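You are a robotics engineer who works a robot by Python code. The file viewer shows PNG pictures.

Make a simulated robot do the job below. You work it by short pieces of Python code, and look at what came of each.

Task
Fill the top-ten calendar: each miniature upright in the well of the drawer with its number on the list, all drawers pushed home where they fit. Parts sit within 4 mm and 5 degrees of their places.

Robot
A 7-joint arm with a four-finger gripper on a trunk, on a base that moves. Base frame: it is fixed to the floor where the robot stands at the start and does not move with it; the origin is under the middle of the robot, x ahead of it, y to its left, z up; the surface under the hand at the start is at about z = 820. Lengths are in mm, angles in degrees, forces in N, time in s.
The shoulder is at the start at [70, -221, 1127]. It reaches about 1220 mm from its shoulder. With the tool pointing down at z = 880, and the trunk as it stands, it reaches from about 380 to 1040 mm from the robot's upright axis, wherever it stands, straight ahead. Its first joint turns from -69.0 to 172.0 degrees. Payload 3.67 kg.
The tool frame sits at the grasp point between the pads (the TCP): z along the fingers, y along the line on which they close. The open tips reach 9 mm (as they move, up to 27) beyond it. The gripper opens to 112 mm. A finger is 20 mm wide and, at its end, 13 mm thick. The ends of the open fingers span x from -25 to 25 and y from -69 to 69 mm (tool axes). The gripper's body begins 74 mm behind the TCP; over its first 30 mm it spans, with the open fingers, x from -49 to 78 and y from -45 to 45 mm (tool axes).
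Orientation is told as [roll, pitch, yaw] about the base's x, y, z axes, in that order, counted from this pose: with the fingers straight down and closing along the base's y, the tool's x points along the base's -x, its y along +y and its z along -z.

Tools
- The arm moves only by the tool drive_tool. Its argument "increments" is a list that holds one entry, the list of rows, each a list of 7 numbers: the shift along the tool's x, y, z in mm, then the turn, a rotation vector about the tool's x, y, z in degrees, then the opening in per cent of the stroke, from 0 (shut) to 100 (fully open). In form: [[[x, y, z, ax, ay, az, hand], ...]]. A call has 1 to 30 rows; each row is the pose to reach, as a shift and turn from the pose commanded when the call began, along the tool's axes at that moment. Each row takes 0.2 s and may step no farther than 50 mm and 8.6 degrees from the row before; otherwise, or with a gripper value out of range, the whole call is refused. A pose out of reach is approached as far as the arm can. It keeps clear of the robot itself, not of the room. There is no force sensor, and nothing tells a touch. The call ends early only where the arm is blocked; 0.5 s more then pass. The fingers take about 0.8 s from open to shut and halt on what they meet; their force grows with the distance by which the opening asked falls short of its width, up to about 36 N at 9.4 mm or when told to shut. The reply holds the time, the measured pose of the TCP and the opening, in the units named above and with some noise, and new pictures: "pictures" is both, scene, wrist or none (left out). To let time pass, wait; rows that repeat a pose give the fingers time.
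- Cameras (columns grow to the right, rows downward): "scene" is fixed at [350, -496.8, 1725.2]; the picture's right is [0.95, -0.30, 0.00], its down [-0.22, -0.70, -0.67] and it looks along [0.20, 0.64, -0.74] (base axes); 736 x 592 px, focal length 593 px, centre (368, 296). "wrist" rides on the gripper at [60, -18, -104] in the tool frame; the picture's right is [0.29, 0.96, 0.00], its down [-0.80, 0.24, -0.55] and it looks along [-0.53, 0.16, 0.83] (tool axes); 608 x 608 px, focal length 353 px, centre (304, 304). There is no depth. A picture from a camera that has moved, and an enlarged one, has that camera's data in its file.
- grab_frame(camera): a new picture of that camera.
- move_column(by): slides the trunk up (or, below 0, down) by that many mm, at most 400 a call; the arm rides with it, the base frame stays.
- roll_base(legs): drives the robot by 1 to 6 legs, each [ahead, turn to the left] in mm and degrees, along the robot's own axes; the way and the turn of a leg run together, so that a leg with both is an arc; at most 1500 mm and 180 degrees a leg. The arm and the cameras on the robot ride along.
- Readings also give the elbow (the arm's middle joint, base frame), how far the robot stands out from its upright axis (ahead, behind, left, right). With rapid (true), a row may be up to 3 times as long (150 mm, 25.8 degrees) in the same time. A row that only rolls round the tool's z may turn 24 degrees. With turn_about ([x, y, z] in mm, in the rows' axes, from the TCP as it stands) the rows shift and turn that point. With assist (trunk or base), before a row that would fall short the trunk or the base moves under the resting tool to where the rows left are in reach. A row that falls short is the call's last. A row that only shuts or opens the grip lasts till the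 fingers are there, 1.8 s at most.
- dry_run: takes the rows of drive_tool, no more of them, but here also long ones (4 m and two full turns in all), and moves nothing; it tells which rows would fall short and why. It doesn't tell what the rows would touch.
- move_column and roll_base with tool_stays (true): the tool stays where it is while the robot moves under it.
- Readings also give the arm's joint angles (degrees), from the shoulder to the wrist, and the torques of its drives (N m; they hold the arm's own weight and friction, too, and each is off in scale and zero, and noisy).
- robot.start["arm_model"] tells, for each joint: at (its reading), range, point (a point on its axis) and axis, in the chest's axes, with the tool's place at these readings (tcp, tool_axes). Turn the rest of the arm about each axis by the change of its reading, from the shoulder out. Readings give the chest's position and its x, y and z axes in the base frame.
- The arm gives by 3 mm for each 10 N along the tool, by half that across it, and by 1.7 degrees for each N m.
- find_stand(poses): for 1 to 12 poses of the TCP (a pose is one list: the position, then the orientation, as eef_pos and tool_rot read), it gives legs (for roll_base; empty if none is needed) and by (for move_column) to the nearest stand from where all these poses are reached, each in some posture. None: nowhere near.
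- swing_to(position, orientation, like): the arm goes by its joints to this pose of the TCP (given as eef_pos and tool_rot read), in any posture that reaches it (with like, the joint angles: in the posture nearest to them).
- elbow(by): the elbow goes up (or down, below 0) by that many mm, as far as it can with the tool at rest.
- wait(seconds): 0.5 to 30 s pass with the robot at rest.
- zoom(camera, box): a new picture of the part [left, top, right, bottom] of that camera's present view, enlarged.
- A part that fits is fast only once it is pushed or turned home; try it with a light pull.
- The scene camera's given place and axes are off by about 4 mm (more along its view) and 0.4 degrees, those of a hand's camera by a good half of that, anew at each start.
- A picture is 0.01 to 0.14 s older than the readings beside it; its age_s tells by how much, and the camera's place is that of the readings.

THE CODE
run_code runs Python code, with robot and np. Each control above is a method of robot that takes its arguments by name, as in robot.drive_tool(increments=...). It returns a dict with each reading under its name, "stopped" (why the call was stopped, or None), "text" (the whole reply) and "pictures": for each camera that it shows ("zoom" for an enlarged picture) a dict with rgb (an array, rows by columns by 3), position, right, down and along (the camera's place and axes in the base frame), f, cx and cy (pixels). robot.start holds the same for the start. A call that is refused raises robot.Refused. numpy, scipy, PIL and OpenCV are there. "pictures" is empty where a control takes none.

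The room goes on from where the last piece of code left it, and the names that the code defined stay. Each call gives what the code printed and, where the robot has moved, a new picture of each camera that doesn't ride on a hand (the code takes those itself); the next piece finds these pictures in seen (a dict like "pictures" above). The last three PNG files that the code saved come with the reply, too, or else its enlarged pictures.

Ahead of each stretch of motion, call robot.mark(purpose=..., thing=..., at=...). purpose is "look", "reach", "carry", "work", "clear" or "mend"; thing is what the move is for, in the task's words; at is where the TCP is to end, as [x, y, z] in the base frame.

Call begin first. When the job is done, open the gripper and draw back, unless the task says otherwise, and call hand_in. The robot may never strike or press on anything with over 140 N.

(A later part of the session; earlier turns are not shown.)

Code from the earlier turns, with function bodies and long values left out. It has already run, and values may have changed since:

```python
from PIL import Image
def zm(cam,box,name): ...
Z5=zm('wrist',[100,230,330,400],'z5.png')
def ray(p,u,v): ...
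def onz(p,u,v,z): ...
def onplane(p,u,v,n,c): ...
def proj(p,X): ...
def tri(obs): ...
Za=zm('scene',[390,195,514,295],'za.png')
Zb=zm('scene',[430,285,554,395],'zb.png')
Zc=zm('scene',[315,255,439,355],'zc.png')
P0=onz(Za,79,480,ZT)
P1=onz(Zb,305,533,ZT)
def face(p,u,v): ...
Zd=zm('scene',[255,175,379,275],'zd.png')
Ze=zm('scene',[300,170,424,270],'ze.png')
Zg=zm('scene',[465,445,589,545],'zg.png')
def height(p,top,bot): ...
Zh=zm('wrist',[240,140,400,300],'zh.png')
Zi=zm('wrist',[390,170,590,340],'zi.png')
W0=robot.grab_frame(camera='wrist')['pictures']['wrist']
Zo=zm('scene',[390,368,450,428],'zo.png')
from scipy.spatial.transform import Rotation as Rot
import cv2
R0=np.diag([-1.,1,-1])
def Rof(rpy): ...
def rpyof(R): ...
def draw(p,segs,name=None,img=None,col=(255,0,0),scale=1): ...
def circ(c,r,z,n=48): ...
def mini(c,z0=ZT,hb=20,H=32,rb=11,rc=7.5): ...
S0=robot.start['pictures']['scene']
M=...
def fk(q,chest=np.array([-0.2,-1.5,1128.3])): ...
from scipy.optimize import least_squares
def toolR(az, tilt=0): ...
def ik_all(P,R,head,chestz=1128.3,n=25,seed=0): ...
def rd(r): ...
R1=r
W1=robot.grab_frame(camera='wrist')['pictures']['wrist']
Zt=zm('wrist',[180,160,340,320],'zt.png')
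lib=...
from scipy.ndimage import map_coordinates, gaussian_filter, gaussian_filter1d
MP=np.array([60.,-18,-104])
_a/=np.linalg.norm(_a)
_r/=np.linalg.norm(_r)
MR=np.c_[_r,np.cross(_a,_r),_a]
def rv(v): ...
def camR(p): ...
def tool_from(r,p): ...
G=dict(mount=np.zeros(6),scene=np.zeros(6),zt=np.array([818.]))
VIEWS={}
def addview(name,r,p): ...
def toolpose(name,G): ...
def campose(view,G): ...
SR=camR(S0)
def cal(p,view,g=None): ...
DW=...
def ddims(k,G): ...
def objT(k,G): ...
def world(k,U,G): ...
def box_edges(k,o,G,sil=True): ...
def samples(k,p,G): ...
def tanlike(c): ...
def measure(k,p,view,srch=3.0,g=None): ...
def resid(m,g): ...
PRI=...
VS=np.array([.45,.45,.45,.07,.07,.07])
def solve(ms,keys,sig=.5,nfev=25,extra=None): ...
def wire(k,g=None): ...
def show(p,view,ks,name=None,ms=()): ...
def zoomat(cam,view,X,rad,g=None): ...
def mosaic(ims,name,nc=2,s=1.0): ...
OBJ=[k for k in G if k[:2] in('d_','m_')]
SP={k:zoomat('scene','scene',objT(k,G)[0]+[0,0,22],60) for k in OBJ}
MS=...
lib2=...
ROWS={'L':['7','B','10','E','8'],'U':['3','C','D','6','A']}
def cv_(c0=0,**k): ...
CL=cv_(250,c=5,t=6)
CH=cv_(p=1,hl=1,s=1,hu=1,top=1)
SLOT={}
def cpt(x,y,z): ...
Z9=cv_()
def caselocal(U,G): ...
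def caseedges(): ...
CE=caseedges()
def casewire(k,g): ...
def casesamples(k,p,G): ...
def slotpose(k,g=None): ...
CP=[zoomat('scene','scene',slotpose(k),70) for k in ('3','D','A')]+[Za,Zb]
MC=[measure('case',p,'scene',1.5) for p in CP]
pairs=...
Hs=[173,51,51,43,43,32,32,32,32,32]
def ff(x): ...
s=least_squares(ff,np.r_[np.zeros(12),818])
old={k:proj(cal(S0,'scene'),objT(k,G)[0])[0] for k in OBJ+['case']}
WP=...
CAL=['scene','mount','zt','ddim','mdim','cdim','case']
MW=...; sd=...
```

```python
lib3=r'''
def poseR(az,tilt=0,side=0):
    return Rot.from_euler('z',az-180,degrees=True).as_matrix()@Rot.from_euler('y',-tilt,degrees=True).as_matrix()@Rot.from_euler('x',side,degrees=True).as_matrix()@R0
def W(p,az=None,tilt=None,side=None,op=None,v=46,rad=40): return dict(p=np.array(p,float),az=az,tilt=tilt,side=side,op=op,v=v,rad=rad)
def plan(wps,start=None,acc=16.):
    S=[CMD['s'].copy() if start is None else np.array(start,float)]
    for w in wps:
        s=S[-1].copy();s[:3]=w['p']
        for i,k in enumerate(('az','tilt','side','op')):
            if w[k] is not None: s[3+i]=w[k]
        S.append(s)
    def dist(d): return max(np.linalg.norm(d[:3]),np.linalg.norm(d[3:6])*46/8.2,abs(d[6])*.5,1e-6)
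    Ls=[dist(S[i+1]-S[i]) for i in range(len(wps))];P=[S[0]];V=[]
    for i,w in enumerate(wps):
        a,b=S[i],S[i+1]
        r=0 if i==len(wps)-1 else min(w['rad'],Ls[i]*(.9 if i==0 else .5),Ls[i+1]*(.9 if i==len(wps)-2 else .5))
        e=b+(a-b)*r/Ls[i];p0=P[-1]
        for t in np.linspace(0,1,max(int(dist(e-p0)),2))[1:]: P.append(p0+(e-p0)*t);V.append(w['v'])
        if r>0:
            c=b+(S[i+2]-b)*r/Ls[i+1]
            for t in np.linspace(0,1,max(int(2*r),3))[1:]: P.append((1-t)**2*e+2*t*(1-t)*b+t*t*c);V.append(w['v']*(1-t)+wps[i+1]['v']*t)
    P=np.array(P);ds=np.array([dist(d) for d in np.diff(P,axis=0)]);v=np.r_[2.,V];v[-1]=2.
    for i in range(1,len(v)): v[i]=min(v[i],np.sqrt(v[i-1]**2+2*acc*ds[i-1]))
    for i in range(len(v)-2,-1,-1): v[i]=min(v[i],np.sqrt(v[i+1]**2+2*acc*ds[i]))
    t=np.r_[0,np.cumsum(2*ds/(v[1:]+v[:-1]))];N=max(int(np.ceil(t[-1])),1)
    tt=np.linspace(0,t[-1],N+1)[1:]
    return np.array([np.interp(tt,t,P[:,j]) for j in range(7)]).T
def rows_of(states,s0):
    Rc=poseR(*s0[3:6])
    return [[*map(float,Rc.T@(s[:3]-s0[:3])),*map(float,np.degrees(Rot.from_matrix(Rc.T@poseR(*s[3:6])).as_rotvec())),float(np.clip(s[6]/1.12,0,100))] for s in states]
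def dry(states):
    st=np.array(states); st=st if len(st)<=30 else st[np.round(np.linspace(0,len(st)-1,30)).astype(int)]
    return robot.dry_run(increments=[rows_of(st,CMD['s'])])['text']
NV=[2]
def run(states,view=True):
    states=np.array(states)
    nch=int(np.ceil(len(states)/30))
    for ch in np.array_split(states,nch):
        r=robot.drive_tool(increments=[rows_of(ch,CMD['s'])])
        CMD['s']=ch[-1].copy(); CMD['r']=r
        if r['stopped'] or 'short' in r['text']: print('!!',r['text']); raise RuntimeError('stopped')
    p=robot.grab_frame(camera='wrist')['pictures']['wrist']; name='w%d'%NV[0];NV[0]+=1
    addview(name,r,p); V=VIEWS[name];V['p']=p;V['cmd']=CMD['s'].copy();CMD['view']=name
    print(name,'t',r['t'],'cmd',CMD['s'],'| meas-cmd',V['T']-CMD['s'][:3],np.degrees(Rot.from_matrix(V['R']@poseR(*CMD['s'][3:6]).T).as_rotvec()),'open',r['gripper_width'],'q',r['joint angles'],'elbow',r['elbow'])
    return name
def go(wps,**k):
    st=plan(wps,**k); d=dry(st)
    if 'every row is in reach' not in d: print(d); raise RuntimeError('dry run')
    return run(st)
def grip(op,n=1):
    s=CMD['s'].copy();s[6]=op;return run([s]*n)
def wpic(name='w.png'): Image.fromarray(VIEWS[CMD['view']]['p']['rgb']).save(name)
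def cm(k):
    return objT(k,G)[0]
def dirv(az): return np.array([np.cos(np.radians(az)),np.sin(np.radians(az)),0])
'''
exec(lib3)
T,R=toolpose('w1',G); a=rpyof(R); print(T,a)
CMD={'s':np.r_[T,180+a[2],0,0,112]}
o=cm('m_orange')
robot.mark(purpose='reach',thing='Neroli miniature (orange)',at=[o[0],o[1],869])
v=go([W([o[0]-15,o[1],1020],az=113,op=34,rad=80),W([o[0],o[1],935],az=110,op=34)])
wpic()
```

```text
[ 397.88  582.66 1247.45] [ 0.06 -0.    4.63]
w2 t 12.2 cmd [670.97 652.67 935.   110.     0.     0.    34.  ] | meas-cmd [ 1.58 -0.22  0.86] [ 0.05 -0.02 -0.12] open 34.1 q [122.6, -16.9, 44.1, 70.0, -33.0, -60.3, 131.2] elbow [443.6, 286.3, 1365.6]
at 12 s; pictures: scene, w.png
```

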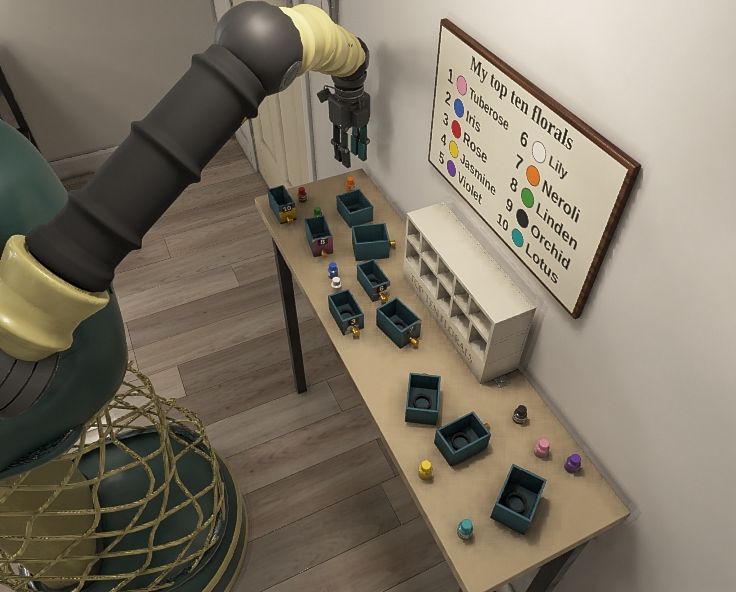

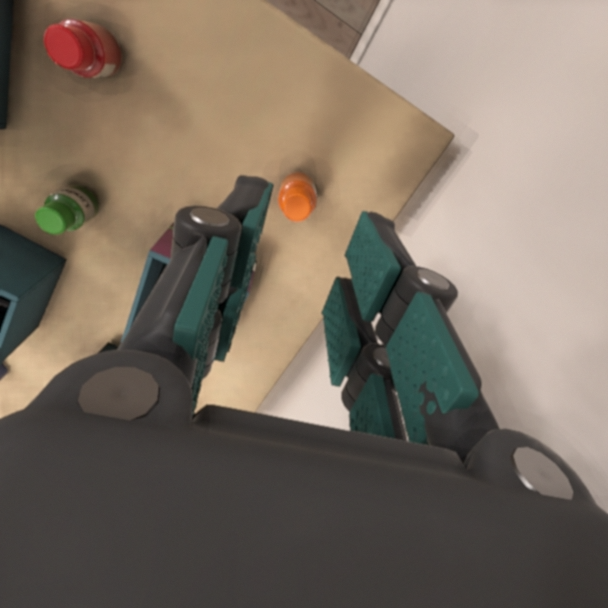

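```python
MW_ALL=[m for m in MW if m]
def look(ks,view=None,srch=(4,1.5),free=None,full=False,rad=None):
    view=view or CMD['view']; ps={}
    for k in ks:
        if k=='case': ps[k]=VIEWS[view]['p']; continue
        try: ps[k]=zoomat('wrist',view,objT(k,G)[0]+[0,0,20],rad or (62 if k[0]=='d' else 30))
        except robot.Refused as ex: print(k,ex)
    for s in srch:
        ms=[m for m in (measure(k,p,view,s) for k,p in ps.items()) if m]
        sd=solve(ms,['v_'+view]+(free or []))
    print(view,G['v_'+view],[(m['k'],len(m['x']),float(np.median(np.abs(resid(m,G))).round(2))) for m in ms])
    VIEWS[view]['ps']=ps;VIEWS[view]['ms']=ms
    return ms
def ba(pr=True):
    ms=[m for m in MS.values() if m]+MC+MW_ALL
    ks=sorted({m['k'] for m in ms}-{'case'});vs=sorted({'v_'+m['view'] for m in ms}-{'v_scene'})
    sd=solve(ms,ks+CAL+vs,nfev=10)
    if pr:
        for k in ('scene','mount','zt','case'): print(k,G[k],sd[k])
        print({k:G[k].round(1).tolist() for k in vs[-6:]})
    return sd
VS0=VS.copy(); VS[:]=[3,3,3,.1,.1,.1]
ms=look(['m_orange','m_red','m_green','d_8'])
VS[:]=VS0
MW_ALL+=ms; ba(); print(cm('m_orange'))
mosaic([show(VIEWS['w2']['ps'][m['k']],'w2',[m['k']],ms=[m]) for m in ms],'o1.png',s=.7)
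T,R=toolpose('w2',G)
Hs_=zoomat('scene','scene',T+[0,0,30],100); Image.fromarray(Hs_['rgb']).save('o2.png')
Hw=zm('wrist',[190,160,440,410],'o3.png')
```

```text
w2 [ 2.12  1.77 -1.76 -0.12  0.04 -0.05] [('m_orange', 38, 0.16), ('m_red', 38, 0.19), ('m_green', 36, 0.3), ('d_8', 21, 0.14)]
scene [ 3.96  6.65 -3.33  0.1  -0.1   0.13] [1.75 1.43 2.37 0.03 0.03 0.1 ]
mount [ 1.76 -0.24 -0.89 -0.01  0.04 -0.27] [0.81 0.78 2.24 0.06 0.07 0.1 ]
zt [819.97] [2.37]
case [711.99 181.55   7.67] [0.65 0.57 0.1 ]
{'v_w0': [-0.1, 0.0, 0.2, 0.0, 0.0, 0.0], 'v_w1': [0.0, -0.1, 0.1, -0.0, -0.0, 0.0], 'v_w2': [0.1, 0.0, -0.3, -0.0, 0.0, -0.0]}
[669.02 652.23 819.97]
at 12 s; pictures: o1.png, o2.png, o3.png
```

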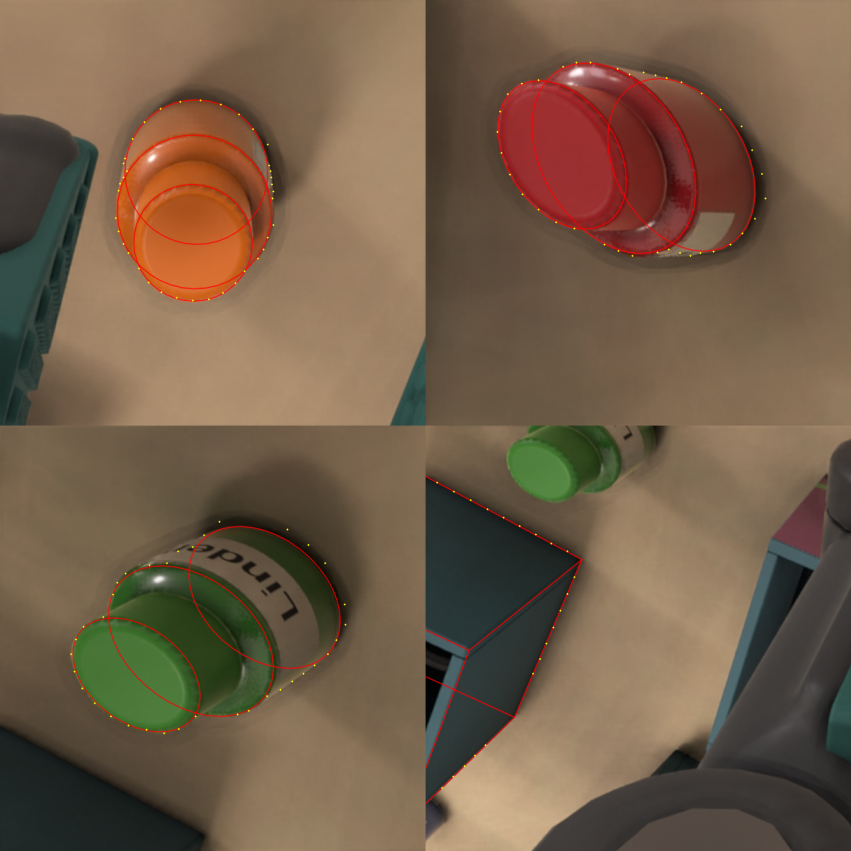

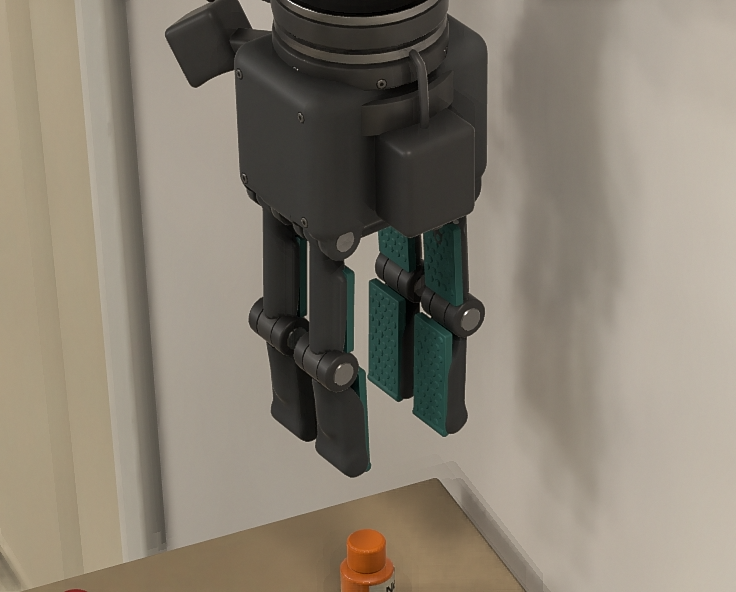

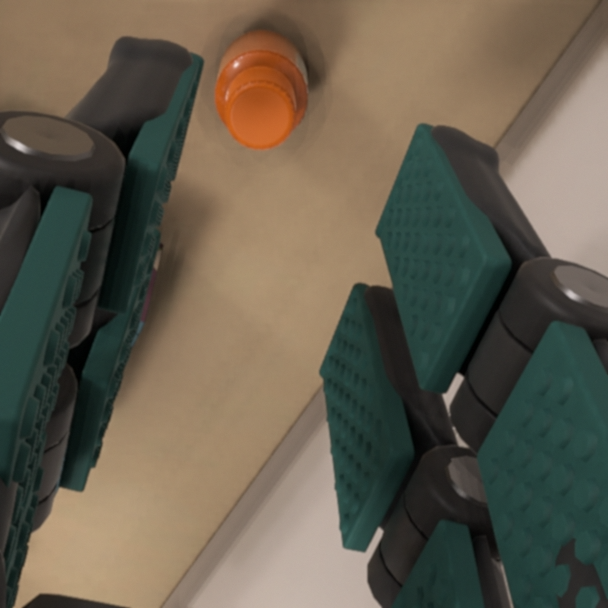

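```python
T,R=toolpose('w2',G)
a=cal(Hw,'w2');b=cal(Hs_,'scene')
for qw,qs in [((421,124),(368,378)),((376,233),(396,402)),((357,284),(413,413)),((320,373),(444,437))]:
    X,er=tri([(a,*qw),(b,*qs)]); print(R.T@(X-T),np.round(er,2), 'on plane',R.T@(onplane(a,*qw,R[:,1],R[:,1]@T+17)-T), R.T@(onplane(b,*qs,R[:,1],R[:,1]@T+17)-T))
for qw in [(203,58),(177,176)]:
    o,d=ray(a,*qw); o=R.T@(o-T);d=R.T@d; print(o+d*(26.5-o[2])/d[2])
for qw in [(421,124),(376,233),(357,284),(320,373),(497,150),(113,42)]:
    o,d=ray(a,*qw); o=R.T@(o-T);d=R.T@d; print(o+d*(26.5-o[2])/d[2])
Hs2=zoomat('scene','scene',T+[0,0,200],130); Image.fromarray(Hs2['rgb']).save('o2.png')
Hs3=zoomat('scene','scene',T+[0,0,-10],40); Image.fromarray(Hs3['rgb']).save('o3.png')
```

```text
[25.34 16.5  26.72] [0.01 0.01] on plane [24.81 17.   28.6 ] [26.06 17.   27.31]
[ 5.62 16.19 27.08] [0.31 0.31] on plane [ 4.64 17.   29.02] [ 7.22 17.   28.44]
[-4.67 16.68 26.97] [0.07 0.07] on plane [-5.19 17.   27.92] [-4.13 17.   27.43]
[-24.89  16.7   27.17] [0.04 0.04] on plane [-25.69  17.    28.43] [-24.54  17.    27.46]
[ 25.26 -18.69  26.5 ]
[  5.85 -18.11  26.5 ]
[25.39 16.45 26.5 ]
[ 5.72 16.34 26.5 ]
[-4.47 16.62 26.5 ]
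[-24.43  16.49  26.5 ]
[24.99 29.64 26.5 ]
[ 23.62 -32.04  26.5 ]
at 12 s; pictures: o2.png, o3.png
```

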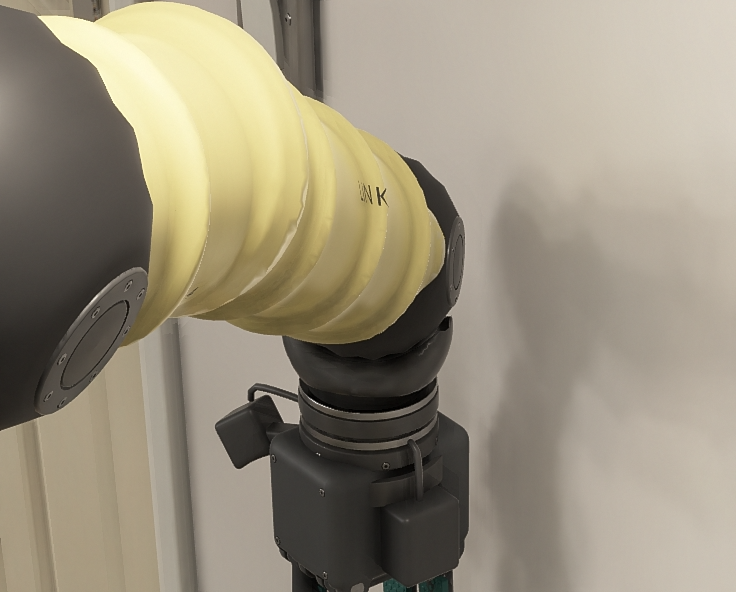

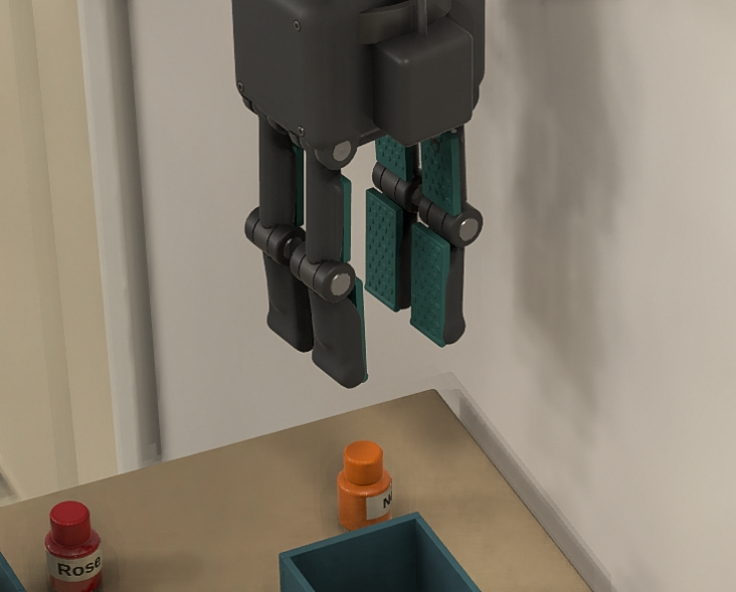

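```python
PRI['mount']=(np.array([1.35,.75,-1.0,0,0,0]),np.array([.25,.25,.4,.25,.25,.25]))
ba()
print(cm('m_orange'))
t,R=objT('d_C',G); q=cal(Zo,'scene')
for uv in [(272,188),(534,215)]:
    print('floor',R.T@(onplane(q,*uv,R[:,0],R[:,0]@t+37.4-4)-t))
for uv in [(280,64),(556,95),(247,386),(537,419)]: print('inner rim',R.T@(onz(q,*uv,t[2]+42.8)-t))
def ringw(k,z,r): 
    t,R=objT(k,G); return circ(t,r,t[2]+z)
im=draw(q,[ringw('d_C',11,16),ringw('d_C',3,12),ringw('d_C',11,13.5)])
im2=draw(cal(Zh,'w0'),[ringw(k,z,r) for k in('d_3','d_6','d_B') for z,r in ((11,16),(3,12))])
im3=draw(cal(Zt,'w1'),[ringw(k,z,r) for k in('d_10','d_8','d_A') for z,r in ((11,16),(3,12))])
im4=draw(cal(Zg,'scene'),[ringw(k,z,r) for k in('d_E',) for z,r in ((11,16),(3,12))])
mosaic([im,im2,im3,im4],'o1.png')
```

```text
scene [ 3.25  7.71 -3.18  0.1  -0.1   0.05] [1.44 1.12 0.99 0.03 0.03 0.08]
mount [ 1.4   0.67 -1.02  0.02  0.04 -0.18] [0.24 0.24 0.4  0.06 0.06 0.08]
zt [820.25] [0.75]
case [712.04 181.82   7.6 ] [0.6  0.51 0.08]
{'v_w0': [-0.2, -0.1, 0.2, 0.1, 0.0, 0.0], 'v_w1': [0.2, -0.1, 0.1, -0.0, -0.0, 0.0], 'v_w2': [-0.0, 0.2, -0.3, -0.0, 0.0, -0.0]}
[669.69 652.33 820.25]
floor [33.4  23.88  3.12]
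floor [ 33.4  -23.84   4.12]
inner rim [32.93 24.55 42.8 ]
inner rim [ 32.98 -24.4   42.8 ]
inner rim [-33.92  24.34  42.8 ]
inner rim [-33.67 -24.88  42.8 ]
at 12 s; pictures: o1.png
```

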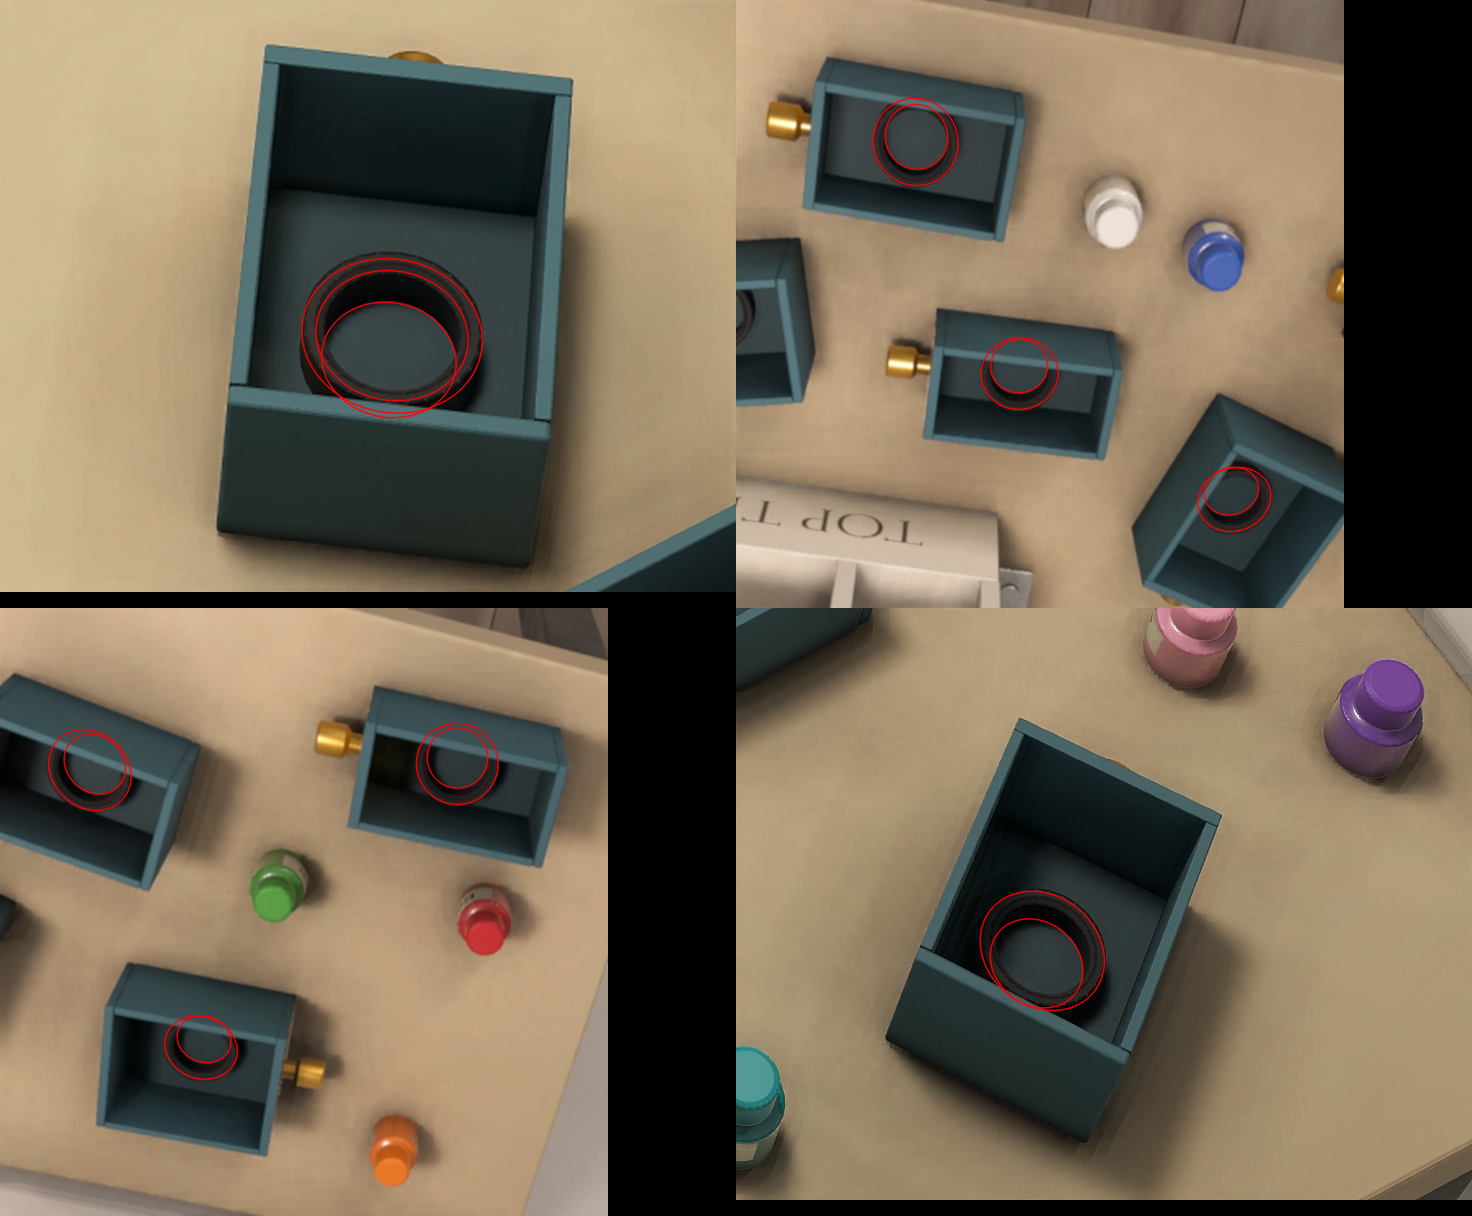

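```python
def off(view=None):
    view=view or CMD['view']; T,R=toolpose(view,G); return T-VIEWS[view]['cmd'][:3]
print(off())
o=cm('m_orange'); tgt=o+[0,0,50.5]-off()
st=plan([W(tgt+[0,0,20],v=30,rad=15),W(tgt,op=26,v=14)])
s=st[-1].copy(); s[6]=4
v=run(list(st)+[s])
p=zm('wrist',[200,130,400,330],'o1.png'); wpic()
T,R=toolpose(v,G)
Image.fromarray(zoomat('scene','scene',T+[0,0,-20],50)['rgb']).save('o2.png')
```

```text
[ 1.53 -0.07  0.55]
w3 t 14.3 cmd [668.15 652.39 870.2  110.     0.     0.     4.  ] | meas-cmd [ 1.92  1.33 -0.84] [0.02 0.24 0.01] open 11.7 q [118.0, -17.6, 42.9, 70.3, -36.3, -56.8, 133.0] elbow [460.6, 292.8, 1331.9]
at 14 s; pictures: scene, o1.png, w.png, o2.png
```

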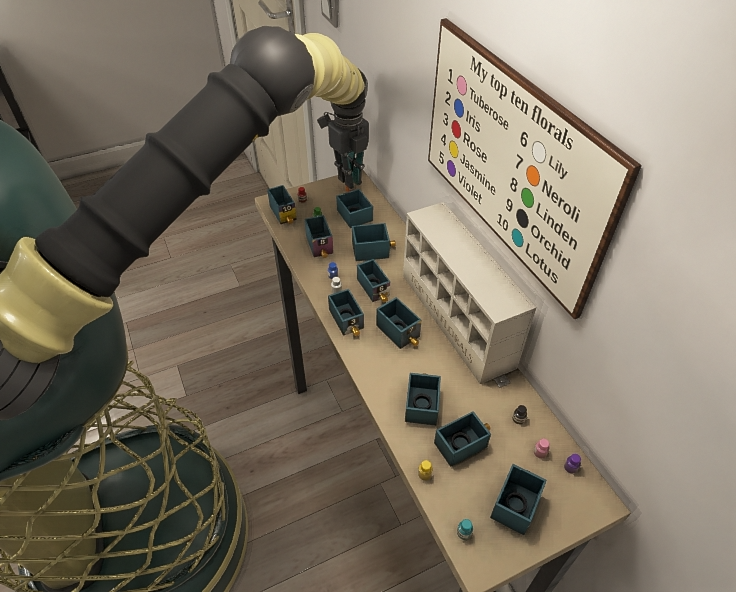

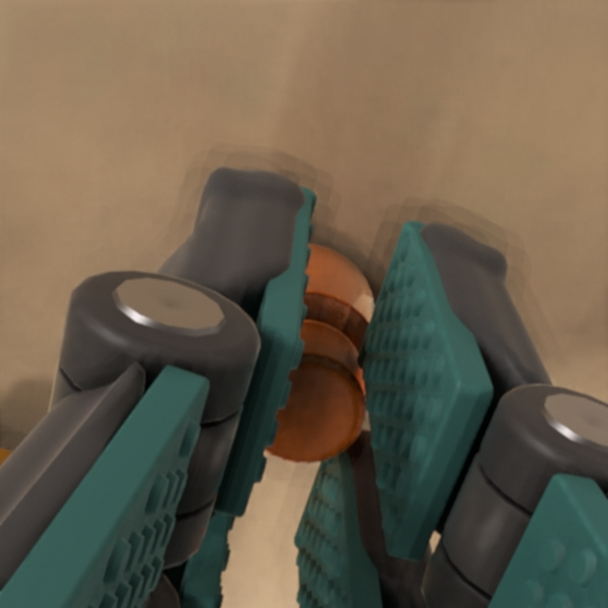

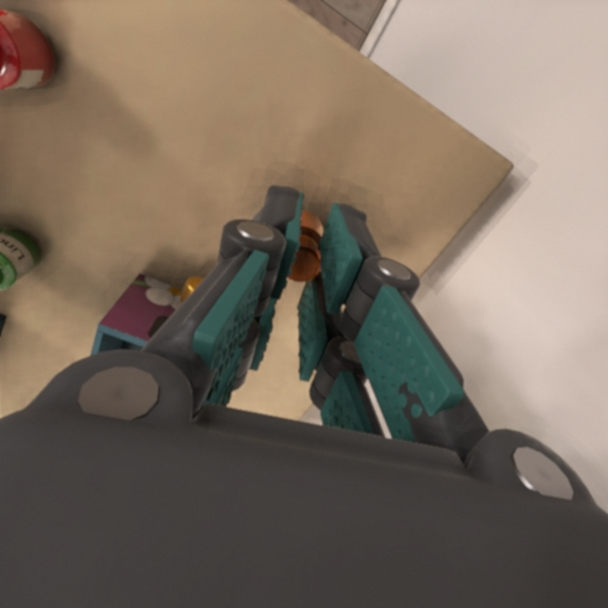

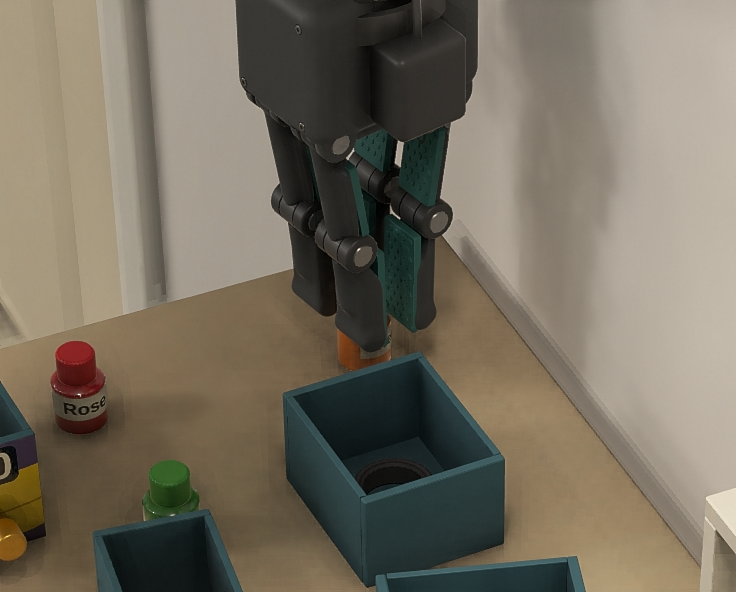

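```python
a=cal(p,v); T,R=toolpose(v,G)
for qw,y in [((412,222),5.85),((316,193),-5.85),((363,360),5.85),((296,540),5.85)]:
    o,d=ray(a,*qw); o=R.T@(o-T);d=R.T@d; print(o+d*(26.3-o[2])/d[2], o+d*(y-o[1])/d[1])
def tw(view,pts):
    T,R=toolpose(view,G); return np.array(pts)@R.T+T
def held_wire(view,x=0,y=0,zb=50.5):
    return [tw(view,circ([x,y],r,zb-h)) for r,h in ((10.9,0),(10.9,19.5),(7.9,32.4))]
im=draw(a,held_wire(v))
p2=zm('wrist',[90,255,210,375],'o2.png')
Image.fromarray(im).save('o1.png')
```

```text
[24.85  6.13 26.3 ] [25.28  5.85 24.74]
[24.81 -6.26 26.3 ] [23.46 -5.85 31.13]
[ 5.48  6.15 26.3 ] [ 6.19  5.85 24.63]
[-24.94   5.74  26.3 ] [-25.35   5.85  26.93]
at 14 s; pictures: o2.png, o1.png
```

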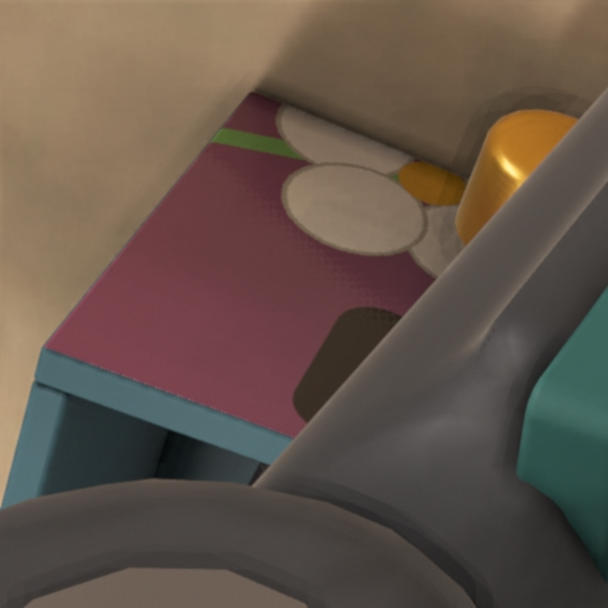

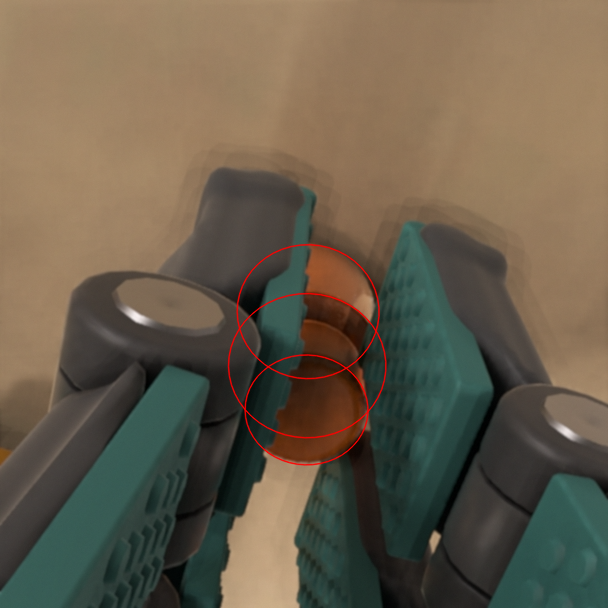

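```python
d=cm('d_7'); az=G['d_7'][2]+180; c=CMD['s'][:3].copy()
robot.mark(purpose='carry',thing='Neroli miniature to the well of drawer 7',at=[d[0],d[1],874])
v=go([W([c[0],c[1],955],rad=50),W([625,400,955],az=az,rad=100),W([d[0]-1.5,d[1]+12,955],rad=20),W([d[0]-1.5,d[1],930],v=25)])
wpic()
VS[:]=[1,1,1,.1,.1,.1]
ms=look(['d_7','d_3','d_C','case'],srch=(3,1.5)); VS[:]=VS0
print(off())
mosaic([show(VIEWS[v]['ps'][m['k']],v,[m['k']],ms=[m]) for m in ms],'o1.png',s=.8)
```

```text
w4 t 18.3 cmd [629.87 193.2  930.   110.29   0.     0.     4.  ] | meas-cmd [ 2.15 -0.41  1.1 ] [ 0.02  0.19 -0.33] open 11.7 q [139.2, 21.5, 26.1, 113.6, -49.3, -45.1, 122.2] elbow [388.9, -71.6, 1479.9]
w4 [ 0.51 -0.55  0.55  0.03 -0.07 -0.08] [('d_7', 24, 0.07), ('d_3', 10, 0.12), ('d_C', 10, 0.09), ('case', 50, 0.18)]
[ 2.66 -0.96  1.65]
at 18 s; pictures: scene, w.png, o1.png
```

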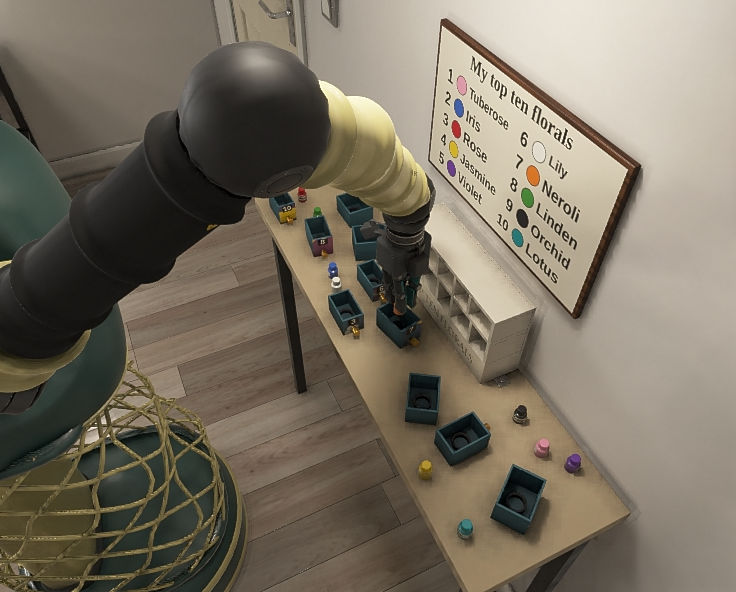

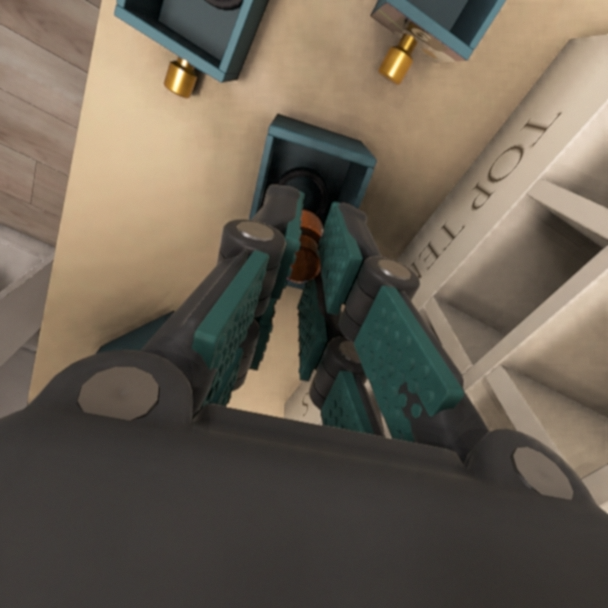

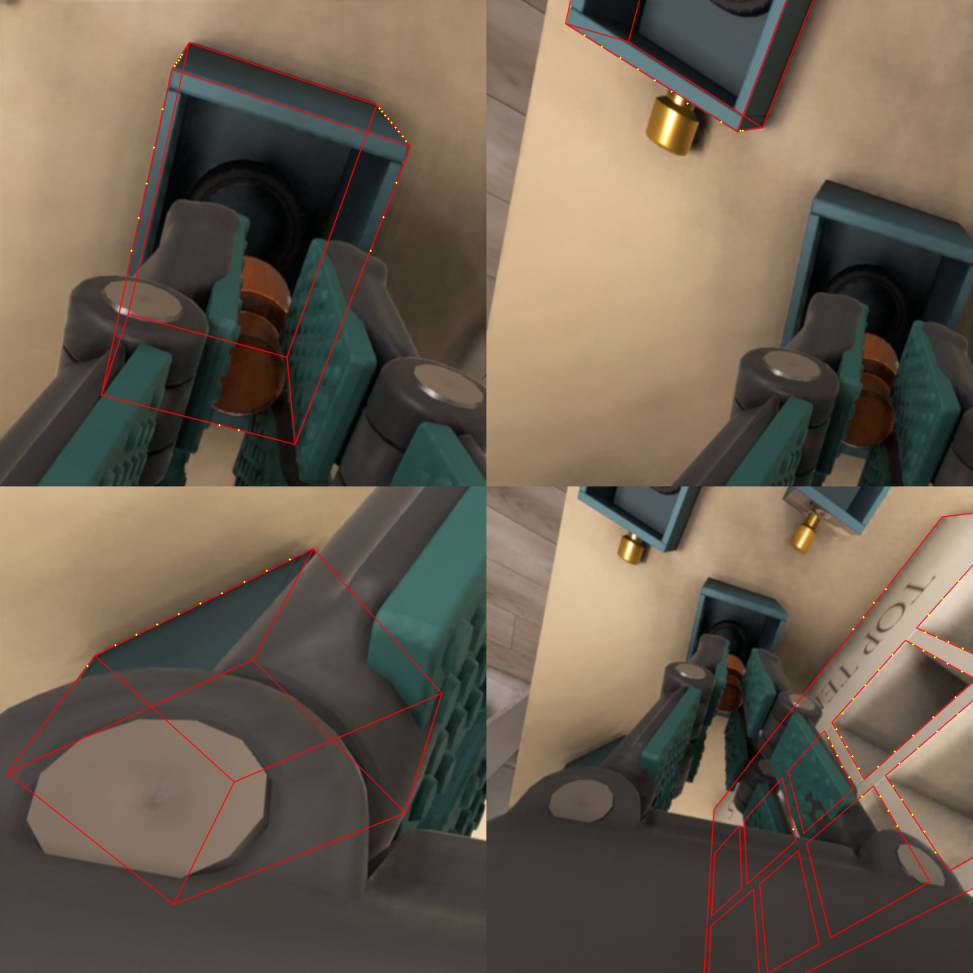

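```python
MW_ALL+=ms
m3=[measure(k,VIEWS['w3']['p'],'w3',2) for k in ('m_red','m_green','d_A')]; m3=[m for m in m3 if m]; solve(m3,['v_w3']); MW_ALL+=m3
ba(); print(off('w2'),off('w3'),off('w4'))
d=cm('d_7'); f=off(); f[2]=0.3
tgt=d+[0,0,50.5+3+0.8]-f
v=go([W(tgt+[0,0,40],az=G['d_7'][2]+180.3,v=14,rad=8),W(tgt,v=12)])
ms=look(['d_7','d_3','case'],srch=(2,1.5)); T,R=toolpose(v,G); print('well in tool',R.T@(d-T))
Image.fromarray(VIEWS[v]['ps']['d_7']['rgb']).save('o1.png')
Image.fromarray(zoomat('scene','scene',T+[0,0,-10],50)['rgb']).save('o2.png')
```

```text
scene [ 2.28  7.83 -3.08  0.09 -0.1  -0.01] [1.06 0.83 0.93 0.03 0.03 0.06]
mount [ 1.32  0.73 -1.02 -0.03  0.06 -0.11] [0.23 0.23 0.4  0.05 0.05 0.06]
zt [819.76] [0.57]
case [711.93 181.85   7.54] [0.42 0.37 0.06]
{'v_w0': [-0.3, 0.1, 0.1, 0.0, 0.0, 0.0], 'v_w1': [0.3, -0.0, 0.1, -0.0, -0.0, 0.1], 'v_w2': [0.1, 0.4, -0.5, -0.0, -0.0, -0.0], 'v_w3': [-0.4, -0.1, 0.2, -0.0, 0.0, 0.0], 'v_w4': [0.2, -0.4, 0.2, 0.0, -0.0, -0.1]}
[1.72 0.22 0.38] [ 1.51  1.18 -0.66] [ 2.4  -0.81  1.3 ]
w5 t 20.0 cmd [628.82 194.11 873.76 110.51   0.     0.     4.  ] | meas-cmd [ 0.97  0.88 -0.24] [-0.01 -0.02 -0.05] open 11.7 q [134.8, 19.3, 24.4, 113.9, -52.8, -39.5, 124.8] elbow [420.8, -53.9, 1451.2]
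w5 [ 0.13  0.43  0.43  0.   -0.03 -0.05] [('d_7', 10, 1.24), ('d_3', 11, 0.13), ('case', 14, 0.14)]
well in tool [-2.41  0.44 54.19]
at 20 s; pictures: scene, o1.png, o2.png
```

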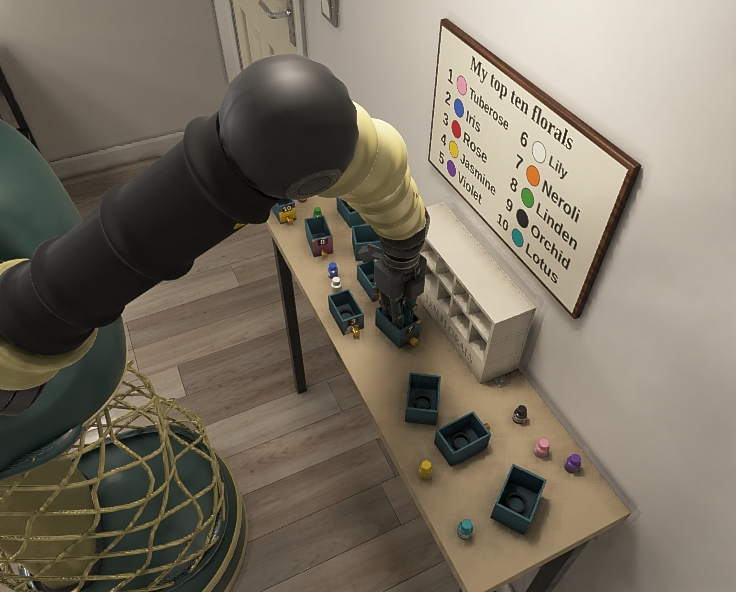

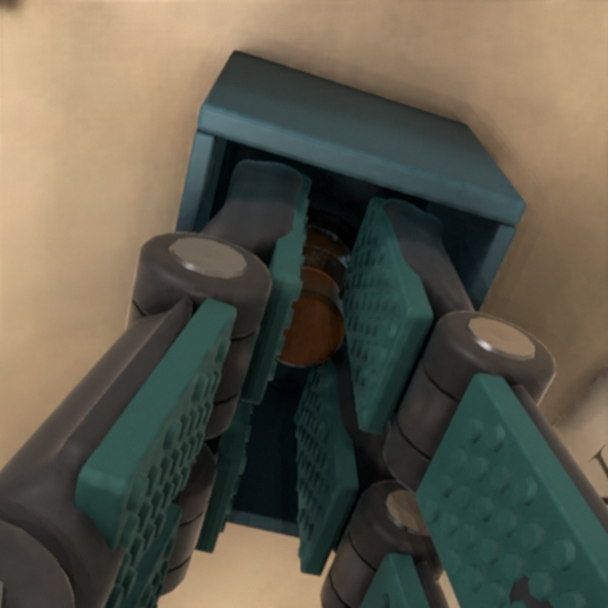

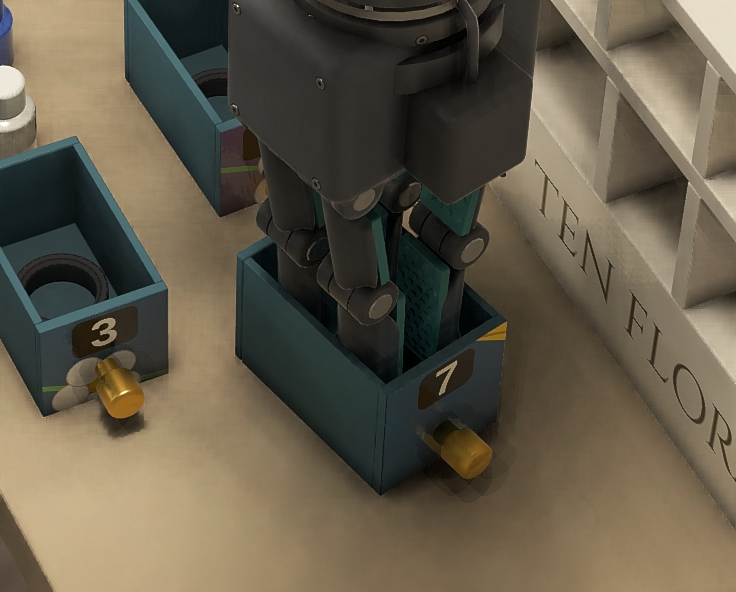

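```python
import itertools
def boxpts(x,y,z): return np.array(list(itertools.product(x,y,z)),float)
def tipz(op): return 27-(58-np.sqrt(58**2-(op/2-14)**2))
def fingers(op):
    h=op/2;tz=tipz(op);out=[]
    for sy in (-1,1):
        for sx in (-1,1):
            S=np.array([sx,sy,1])
            out.append(boxpts([5,25],[h,h+13.3],[tz-50,tz])*S)
            out.append(boxpts([3.5,26.5],[h+3,h+23],[tz-62,tz-41])*S)
            out.append(np.r_[boxpts([5,25],[h+1,h+19],[tz-55]),boxpts([5,25],[14,34],[-75])]*S)
    return out
BODY=np.array([(0,420),(55,365),(120,348),(175,365),(195,400),(460,450),(480,432),(530,428),(575,465),(608,505),(608,608),(0,608)])
def toolcam():
    m=G['mount'];R=rv(m[3:])@MR
    return dict(position=MP+m[:3],right=R[:,0],down=R[:,1],along=R[:,2],f=352.6,cx=304,cy=304)
def gmask(op):
    im=np.zeros((608,608),np.uint8);c=toolcam()
    cv2.fillPoly(im,[BODY.astype(np.int32)],1)
    for f in fingers(op): cv2.fillConvexPoly(im,cv2.convexHull(proj(c,f).astype(np.int32)),1)
    return im
def numvis(k,s):
    t,R=objT('d_'+k,G);h=DW[k][1];X=np.array([t+R@[37.5,y,h-z] for y in(-6,6) for z in(4,16)])
    Rt=poseR(*s[3:6]);Xt=(X-s[:3])@Rt;c=toolcam();uv=proj(c,Xt).astype(int)
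    if ((Xt-c['position'])@c['along']).min()<10 or uv.min()<0 or uv.max()>607: return None
    if gmask(s[6])[uv[:,1],uv[:,0]].any(): return None
    d=s[:3]+Rt@c['position']-X.mean(0); cs=d@R[:,0]/np.linalg.norm(d)
    return (round(cs,2),int(np.linalg.norm(d))) if cs>0.1 else None
im=VIEWS['w2']['p']['rgb'].copy(); im[gmask(34)>0,0]=200; Image.fromarray(im).save('o1.png')
for k in OBJ: print(k,G[k].round(1),end='; ')
print()
for y in (160,120,80):
  for x in (615,630):
    for z in (960,1000):
      for az in (110,130,150):
        s=np.array([x,y,z,az,0,0,34]); a,b=numvis('C',s),numvis('E',s)
        if a or b: print(s[:4],'C',a,'E',b)
```

```text
d_10 [492.4 615.5 -81.3]; d_8 [547.3 482.2 -90.4]; d_A [652.1 555.3  98.7]; d_B [650.3 428.9  -9.3]; d_6 [621.2 320.2 -80.9]; d_3 [543.5 254.  -83.1]; d_7 [631.2 193.3 -69.8]; d_C [615.2  21.4  64.6]; d_D [649.1 -70.2  11.4]; d_E [ 688.3 -192.3   42.8]; m_red [547.9 649.2]; m_green [565.1 565.1]; m_orange [670.1 652.6]; m_blue [550.6 377.9]; m_white [546.1 333.9]; m_black [765.2 -55.1]; m_pink [ 769.7 -123.2]; m_violet [ 804.3 -162.1]; m_yellow [ 573.1 -101.1]; m_teal [ 595.4 -206.7]; 
[630 160 960 150] C (np.float64(0.32), 252) E None
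[615 120 960 110] C (np.float64(0.33), 248) E None
[ 615  120 1000  110] C (np.float64(0.29), 283) E None
[ 615  120 1000  150] C None E (np.float64(0.2), 422)
[ 630  120 1000  150] C None E (np.float64(0.23), 416)
[615  80 960 110] C (np.float64(0.2), 232) E None
[615  80 960 130] C (np.float64(0.11), 232) E None
[ 615   80 1000  110] C (np.float64(0.17), 269) E None
[ 615   80 1000  150] C None E (np.float64(0.15), 394)
[630  80 960 110] C (np.float64(0.23), 229) E None
[630  80 960 150] C None E (np.float64(0.19), 364)
[ 630   80 1000  110] C (np.float64(0.2), 267) E None
[ 630   80 1000  150] C None E (np.float64(0.18), 388)
at 20 s; pictures: o1.png
```

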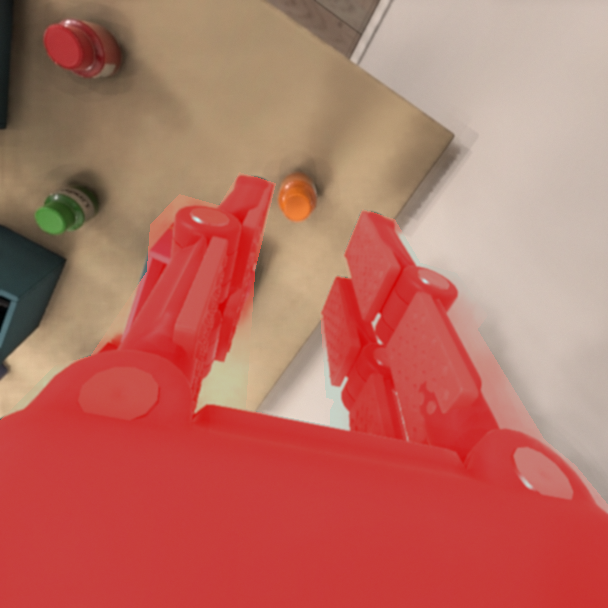

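```python
print('knob', [objT(k,G)[1].T@(tri([(cal(Zh,'w0'),*a),(cal(Zc,'scene'),*b)])[0]-objT(k,G)[0]) for k,a,b in (('d_6',(152,361),(413,260)),('d_3',(33,119),(248,461)))])
t,R=objT('d_7',G);print(R.T@(onplane(cal(Zc,'scene'),595,522,R[:,1],R[:,1]@t)-t))
t,R=objT('d_10',G);print(R.T@(onplane(cal(Zd,'scene'),211,273,R[:,1],R[:,1]@t)-t))
def grasp_local(k,tilt=25,a=30,b=None):
    w,h=DW[k];h+=1; b=b or (12 if h<45 else 15); th=np.radians(tilt);tz=tipz(w)
    return np.array([37.5-a+25*np.cos(th)+tz*np.sin(th),0,h-b-25*np.sin(th)+tz*np.cos(th)])
def dgrasp(k,tilt=25,**kw):
    t,R=objT('d_'+k,G); return t+R@grasp_local(k,tilt,**kw)
def dins(k,depth,tilt=25,**kw):
    # TCP for drawer k with its rear `depth` mm inside the slot
    nn=dirv(G['case'][2]); c=slotpose(k); g=grasp_local(k,tilt,**kw)
    return c+nn*(depth-37.5-g[0])+[0,0,g[2]-(DW[k][1]+1)/2]
azc=G['case'][2]+180
for k in ('7','10','8','3','6'):
    for nm,s in (('hover',np.r_[dins(k,-10),azc,25,0,DW[k][0]]),('in',np.r_[dins(k,42),azc,25,0,DW[k][0]]),('push',np.r_[dins(k,105),azc,25,0,0])):
        print(k,nm,s[:3],{j:numvis(j,s) for j in 'ABCDE' if numvis(j,s)})
for k in ('black','pink','violet','red'):
    for az in (60,80,100,120,140,170):
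        for z in (935,871):
            s=np.r_[cm('m_'+k)[:2],z,az,0,0,30 if z>900 else 12]; o={j:tuple(map(float,numvis(j,s))) for j in 'ABCDE' if numvis(j,s)}
            if o: print(k,az,z,o)
```

```text
knob [array([54.78, -1.97, 19.08]), array([54.57, -0.88, 17.79])]
[50.76 -0.   13.22]
[52.2 -0.  14.2]
7 hover [608.52 287.8  928.5 ] {}
7 in [660.07 294.62 928.5 ] {}
7 push [722.53 302.89 928.5 ] {}
10 hover [624.42 165.23 929.17] {'C': (np.float64(0.14), 196)}
10 in [675.97 172.05 929.17] {}
10 push [738.43 180.31 929.17] {}
8 hover [639.78  50.15 928.89] {}
8 in [691.33  56.97 928.89] {}
8 push [753.78  65.23 928.89] {}
3 hover [608.02 290.26 984.49] {}
3 in [659.57 297.08 984.49] {}
3 push [722.02 305.34 984.49] {}
6 hover [630.89 116.35 984.78] {}
6 in [682.44 123.17 984.78] {}
6 push [744.89 131.44 984.78] {}
black 60 935 {'E': (0.64, 258.0)}
black 80 935 {'D': (0.4, 214.0)}
black 80 871 {'D': (0.53, 160.0)}
black 100 935 {'D': (0.31, 205.0)}
black 100 871 {'D': (0.43, 149.0)}
black 120 935 {'D': (0.22, 198.0), 'E': (0.46, 238.0)}
black 120 871 {'D': (0.31, 138.0), 'E': (0.56, 194.0)}
black 140 935 {'D': (0.14, 192.0), 'E': (0.38, 227.0)}
black 140 871 {'D': (0.21, 130.0)}
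black 170 935 {'E': (0.29, 209.0)}
pink 60 935 {'D': (0.46, 212.0)}
pink 80 935 {'D': (0.38, 203.0)}
pink 80 871 {'D': (0.52, 146.0)}
pink 120 935 {'E': (0.33, 200.0)}
pink 120 871 {'E': (0.45, 146.0)}
pink 140 935 {'E': (0.23, 193.0)}
pink 140 871 {'E': (0.33, 135.0)}
pink 170 935 {'E': (0.1, 184.0)}
pink 170 871 {'E': (0.15, 122.0)}
violet 60 871 {'E': (0.72, 169.0)}
violet 80 935 {'E': (0.51, 209.0)}
violet 80 871 {'E': (0.68, 157.0)}
violet 100 935 {'E': (0.43, 200.0)}
violet 100 871 {'E': (0.6, 145.0)}
violet 120 935 {'E': (0.34, 191.0)}
violet 120 871 {'E': (0.49, 133.0)}
violet 140 935 {'E': (0.23, 185.0)}
red 60 935 {'A': (0.55, 237.0)}
red 60 871 {'A': (0.68, 190.0)}
red 140 935 {'A': (0.41, 258.0)}
at 20 s; pictures: none, as the robot has not moved
```

```python
print([(x,numvis('C',np.array([x,115,960,116,0,0,32]))) for x in range(600,630,3)])
ok=[x for x in range(595,635) if numvis('C',np.array([x,115,960,116,0,0,32]))]; xs=np.median(ok); print(ok)
c=CMD['s'].copy()
robot.mark(purpose='clear',thing='Neroli miniature in drawer 7',at=[c[0],c[1],915])
s=c.copy(); s[6]=15.8
st=plan([W([c[0],c[1],912],v=20,rad=6),W([c[0],c[1],945],op=24,rad=25),W([xs,115,960],az=116,op=32)],start=s)
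v=run([s]+list(st))
t,R=objT('d_C',G)
Image.fromarray(zoomat('wrist',v,t+R@[37,0,28],30)['rgb']).save('o1.png'); wpic()
Image.fromarray(zoomat('scene','scene',cm('d_7')+[0,0,20],50)['rgb']).save('o2.png')
```

```text
[(600, (np.float64(0.26), 249)), (603, (np.float64(0.27), 248)), (606, (np.float64(0.27), 248)), (609, (np.float64(0.28), 247)), (612, (np.float64(0.29), 246)), (615, None), (618, None), (621, None), (624, None), (627, None)]
[595, 596, 597, 598, 599, 600, 601, 602, 603, 604, 605, 606, 607, 608, 609, 610, 611, 612]
w6 t 26.9 cmd [603.5 115.  960.  116.    0.    0.   32. ] | meas-cmd [ 1.91 -0.39  0.16] [ 0.17 -0.04 -0.2 ] open 27.6 q [145.4, 30.3, 22.4, 118.6, -53.2, -48.5, 113.8] elbow [339.6, -151.1, 1484.1]
at 27 s; pictures: scene, o1.png, w.png, o2.png
```

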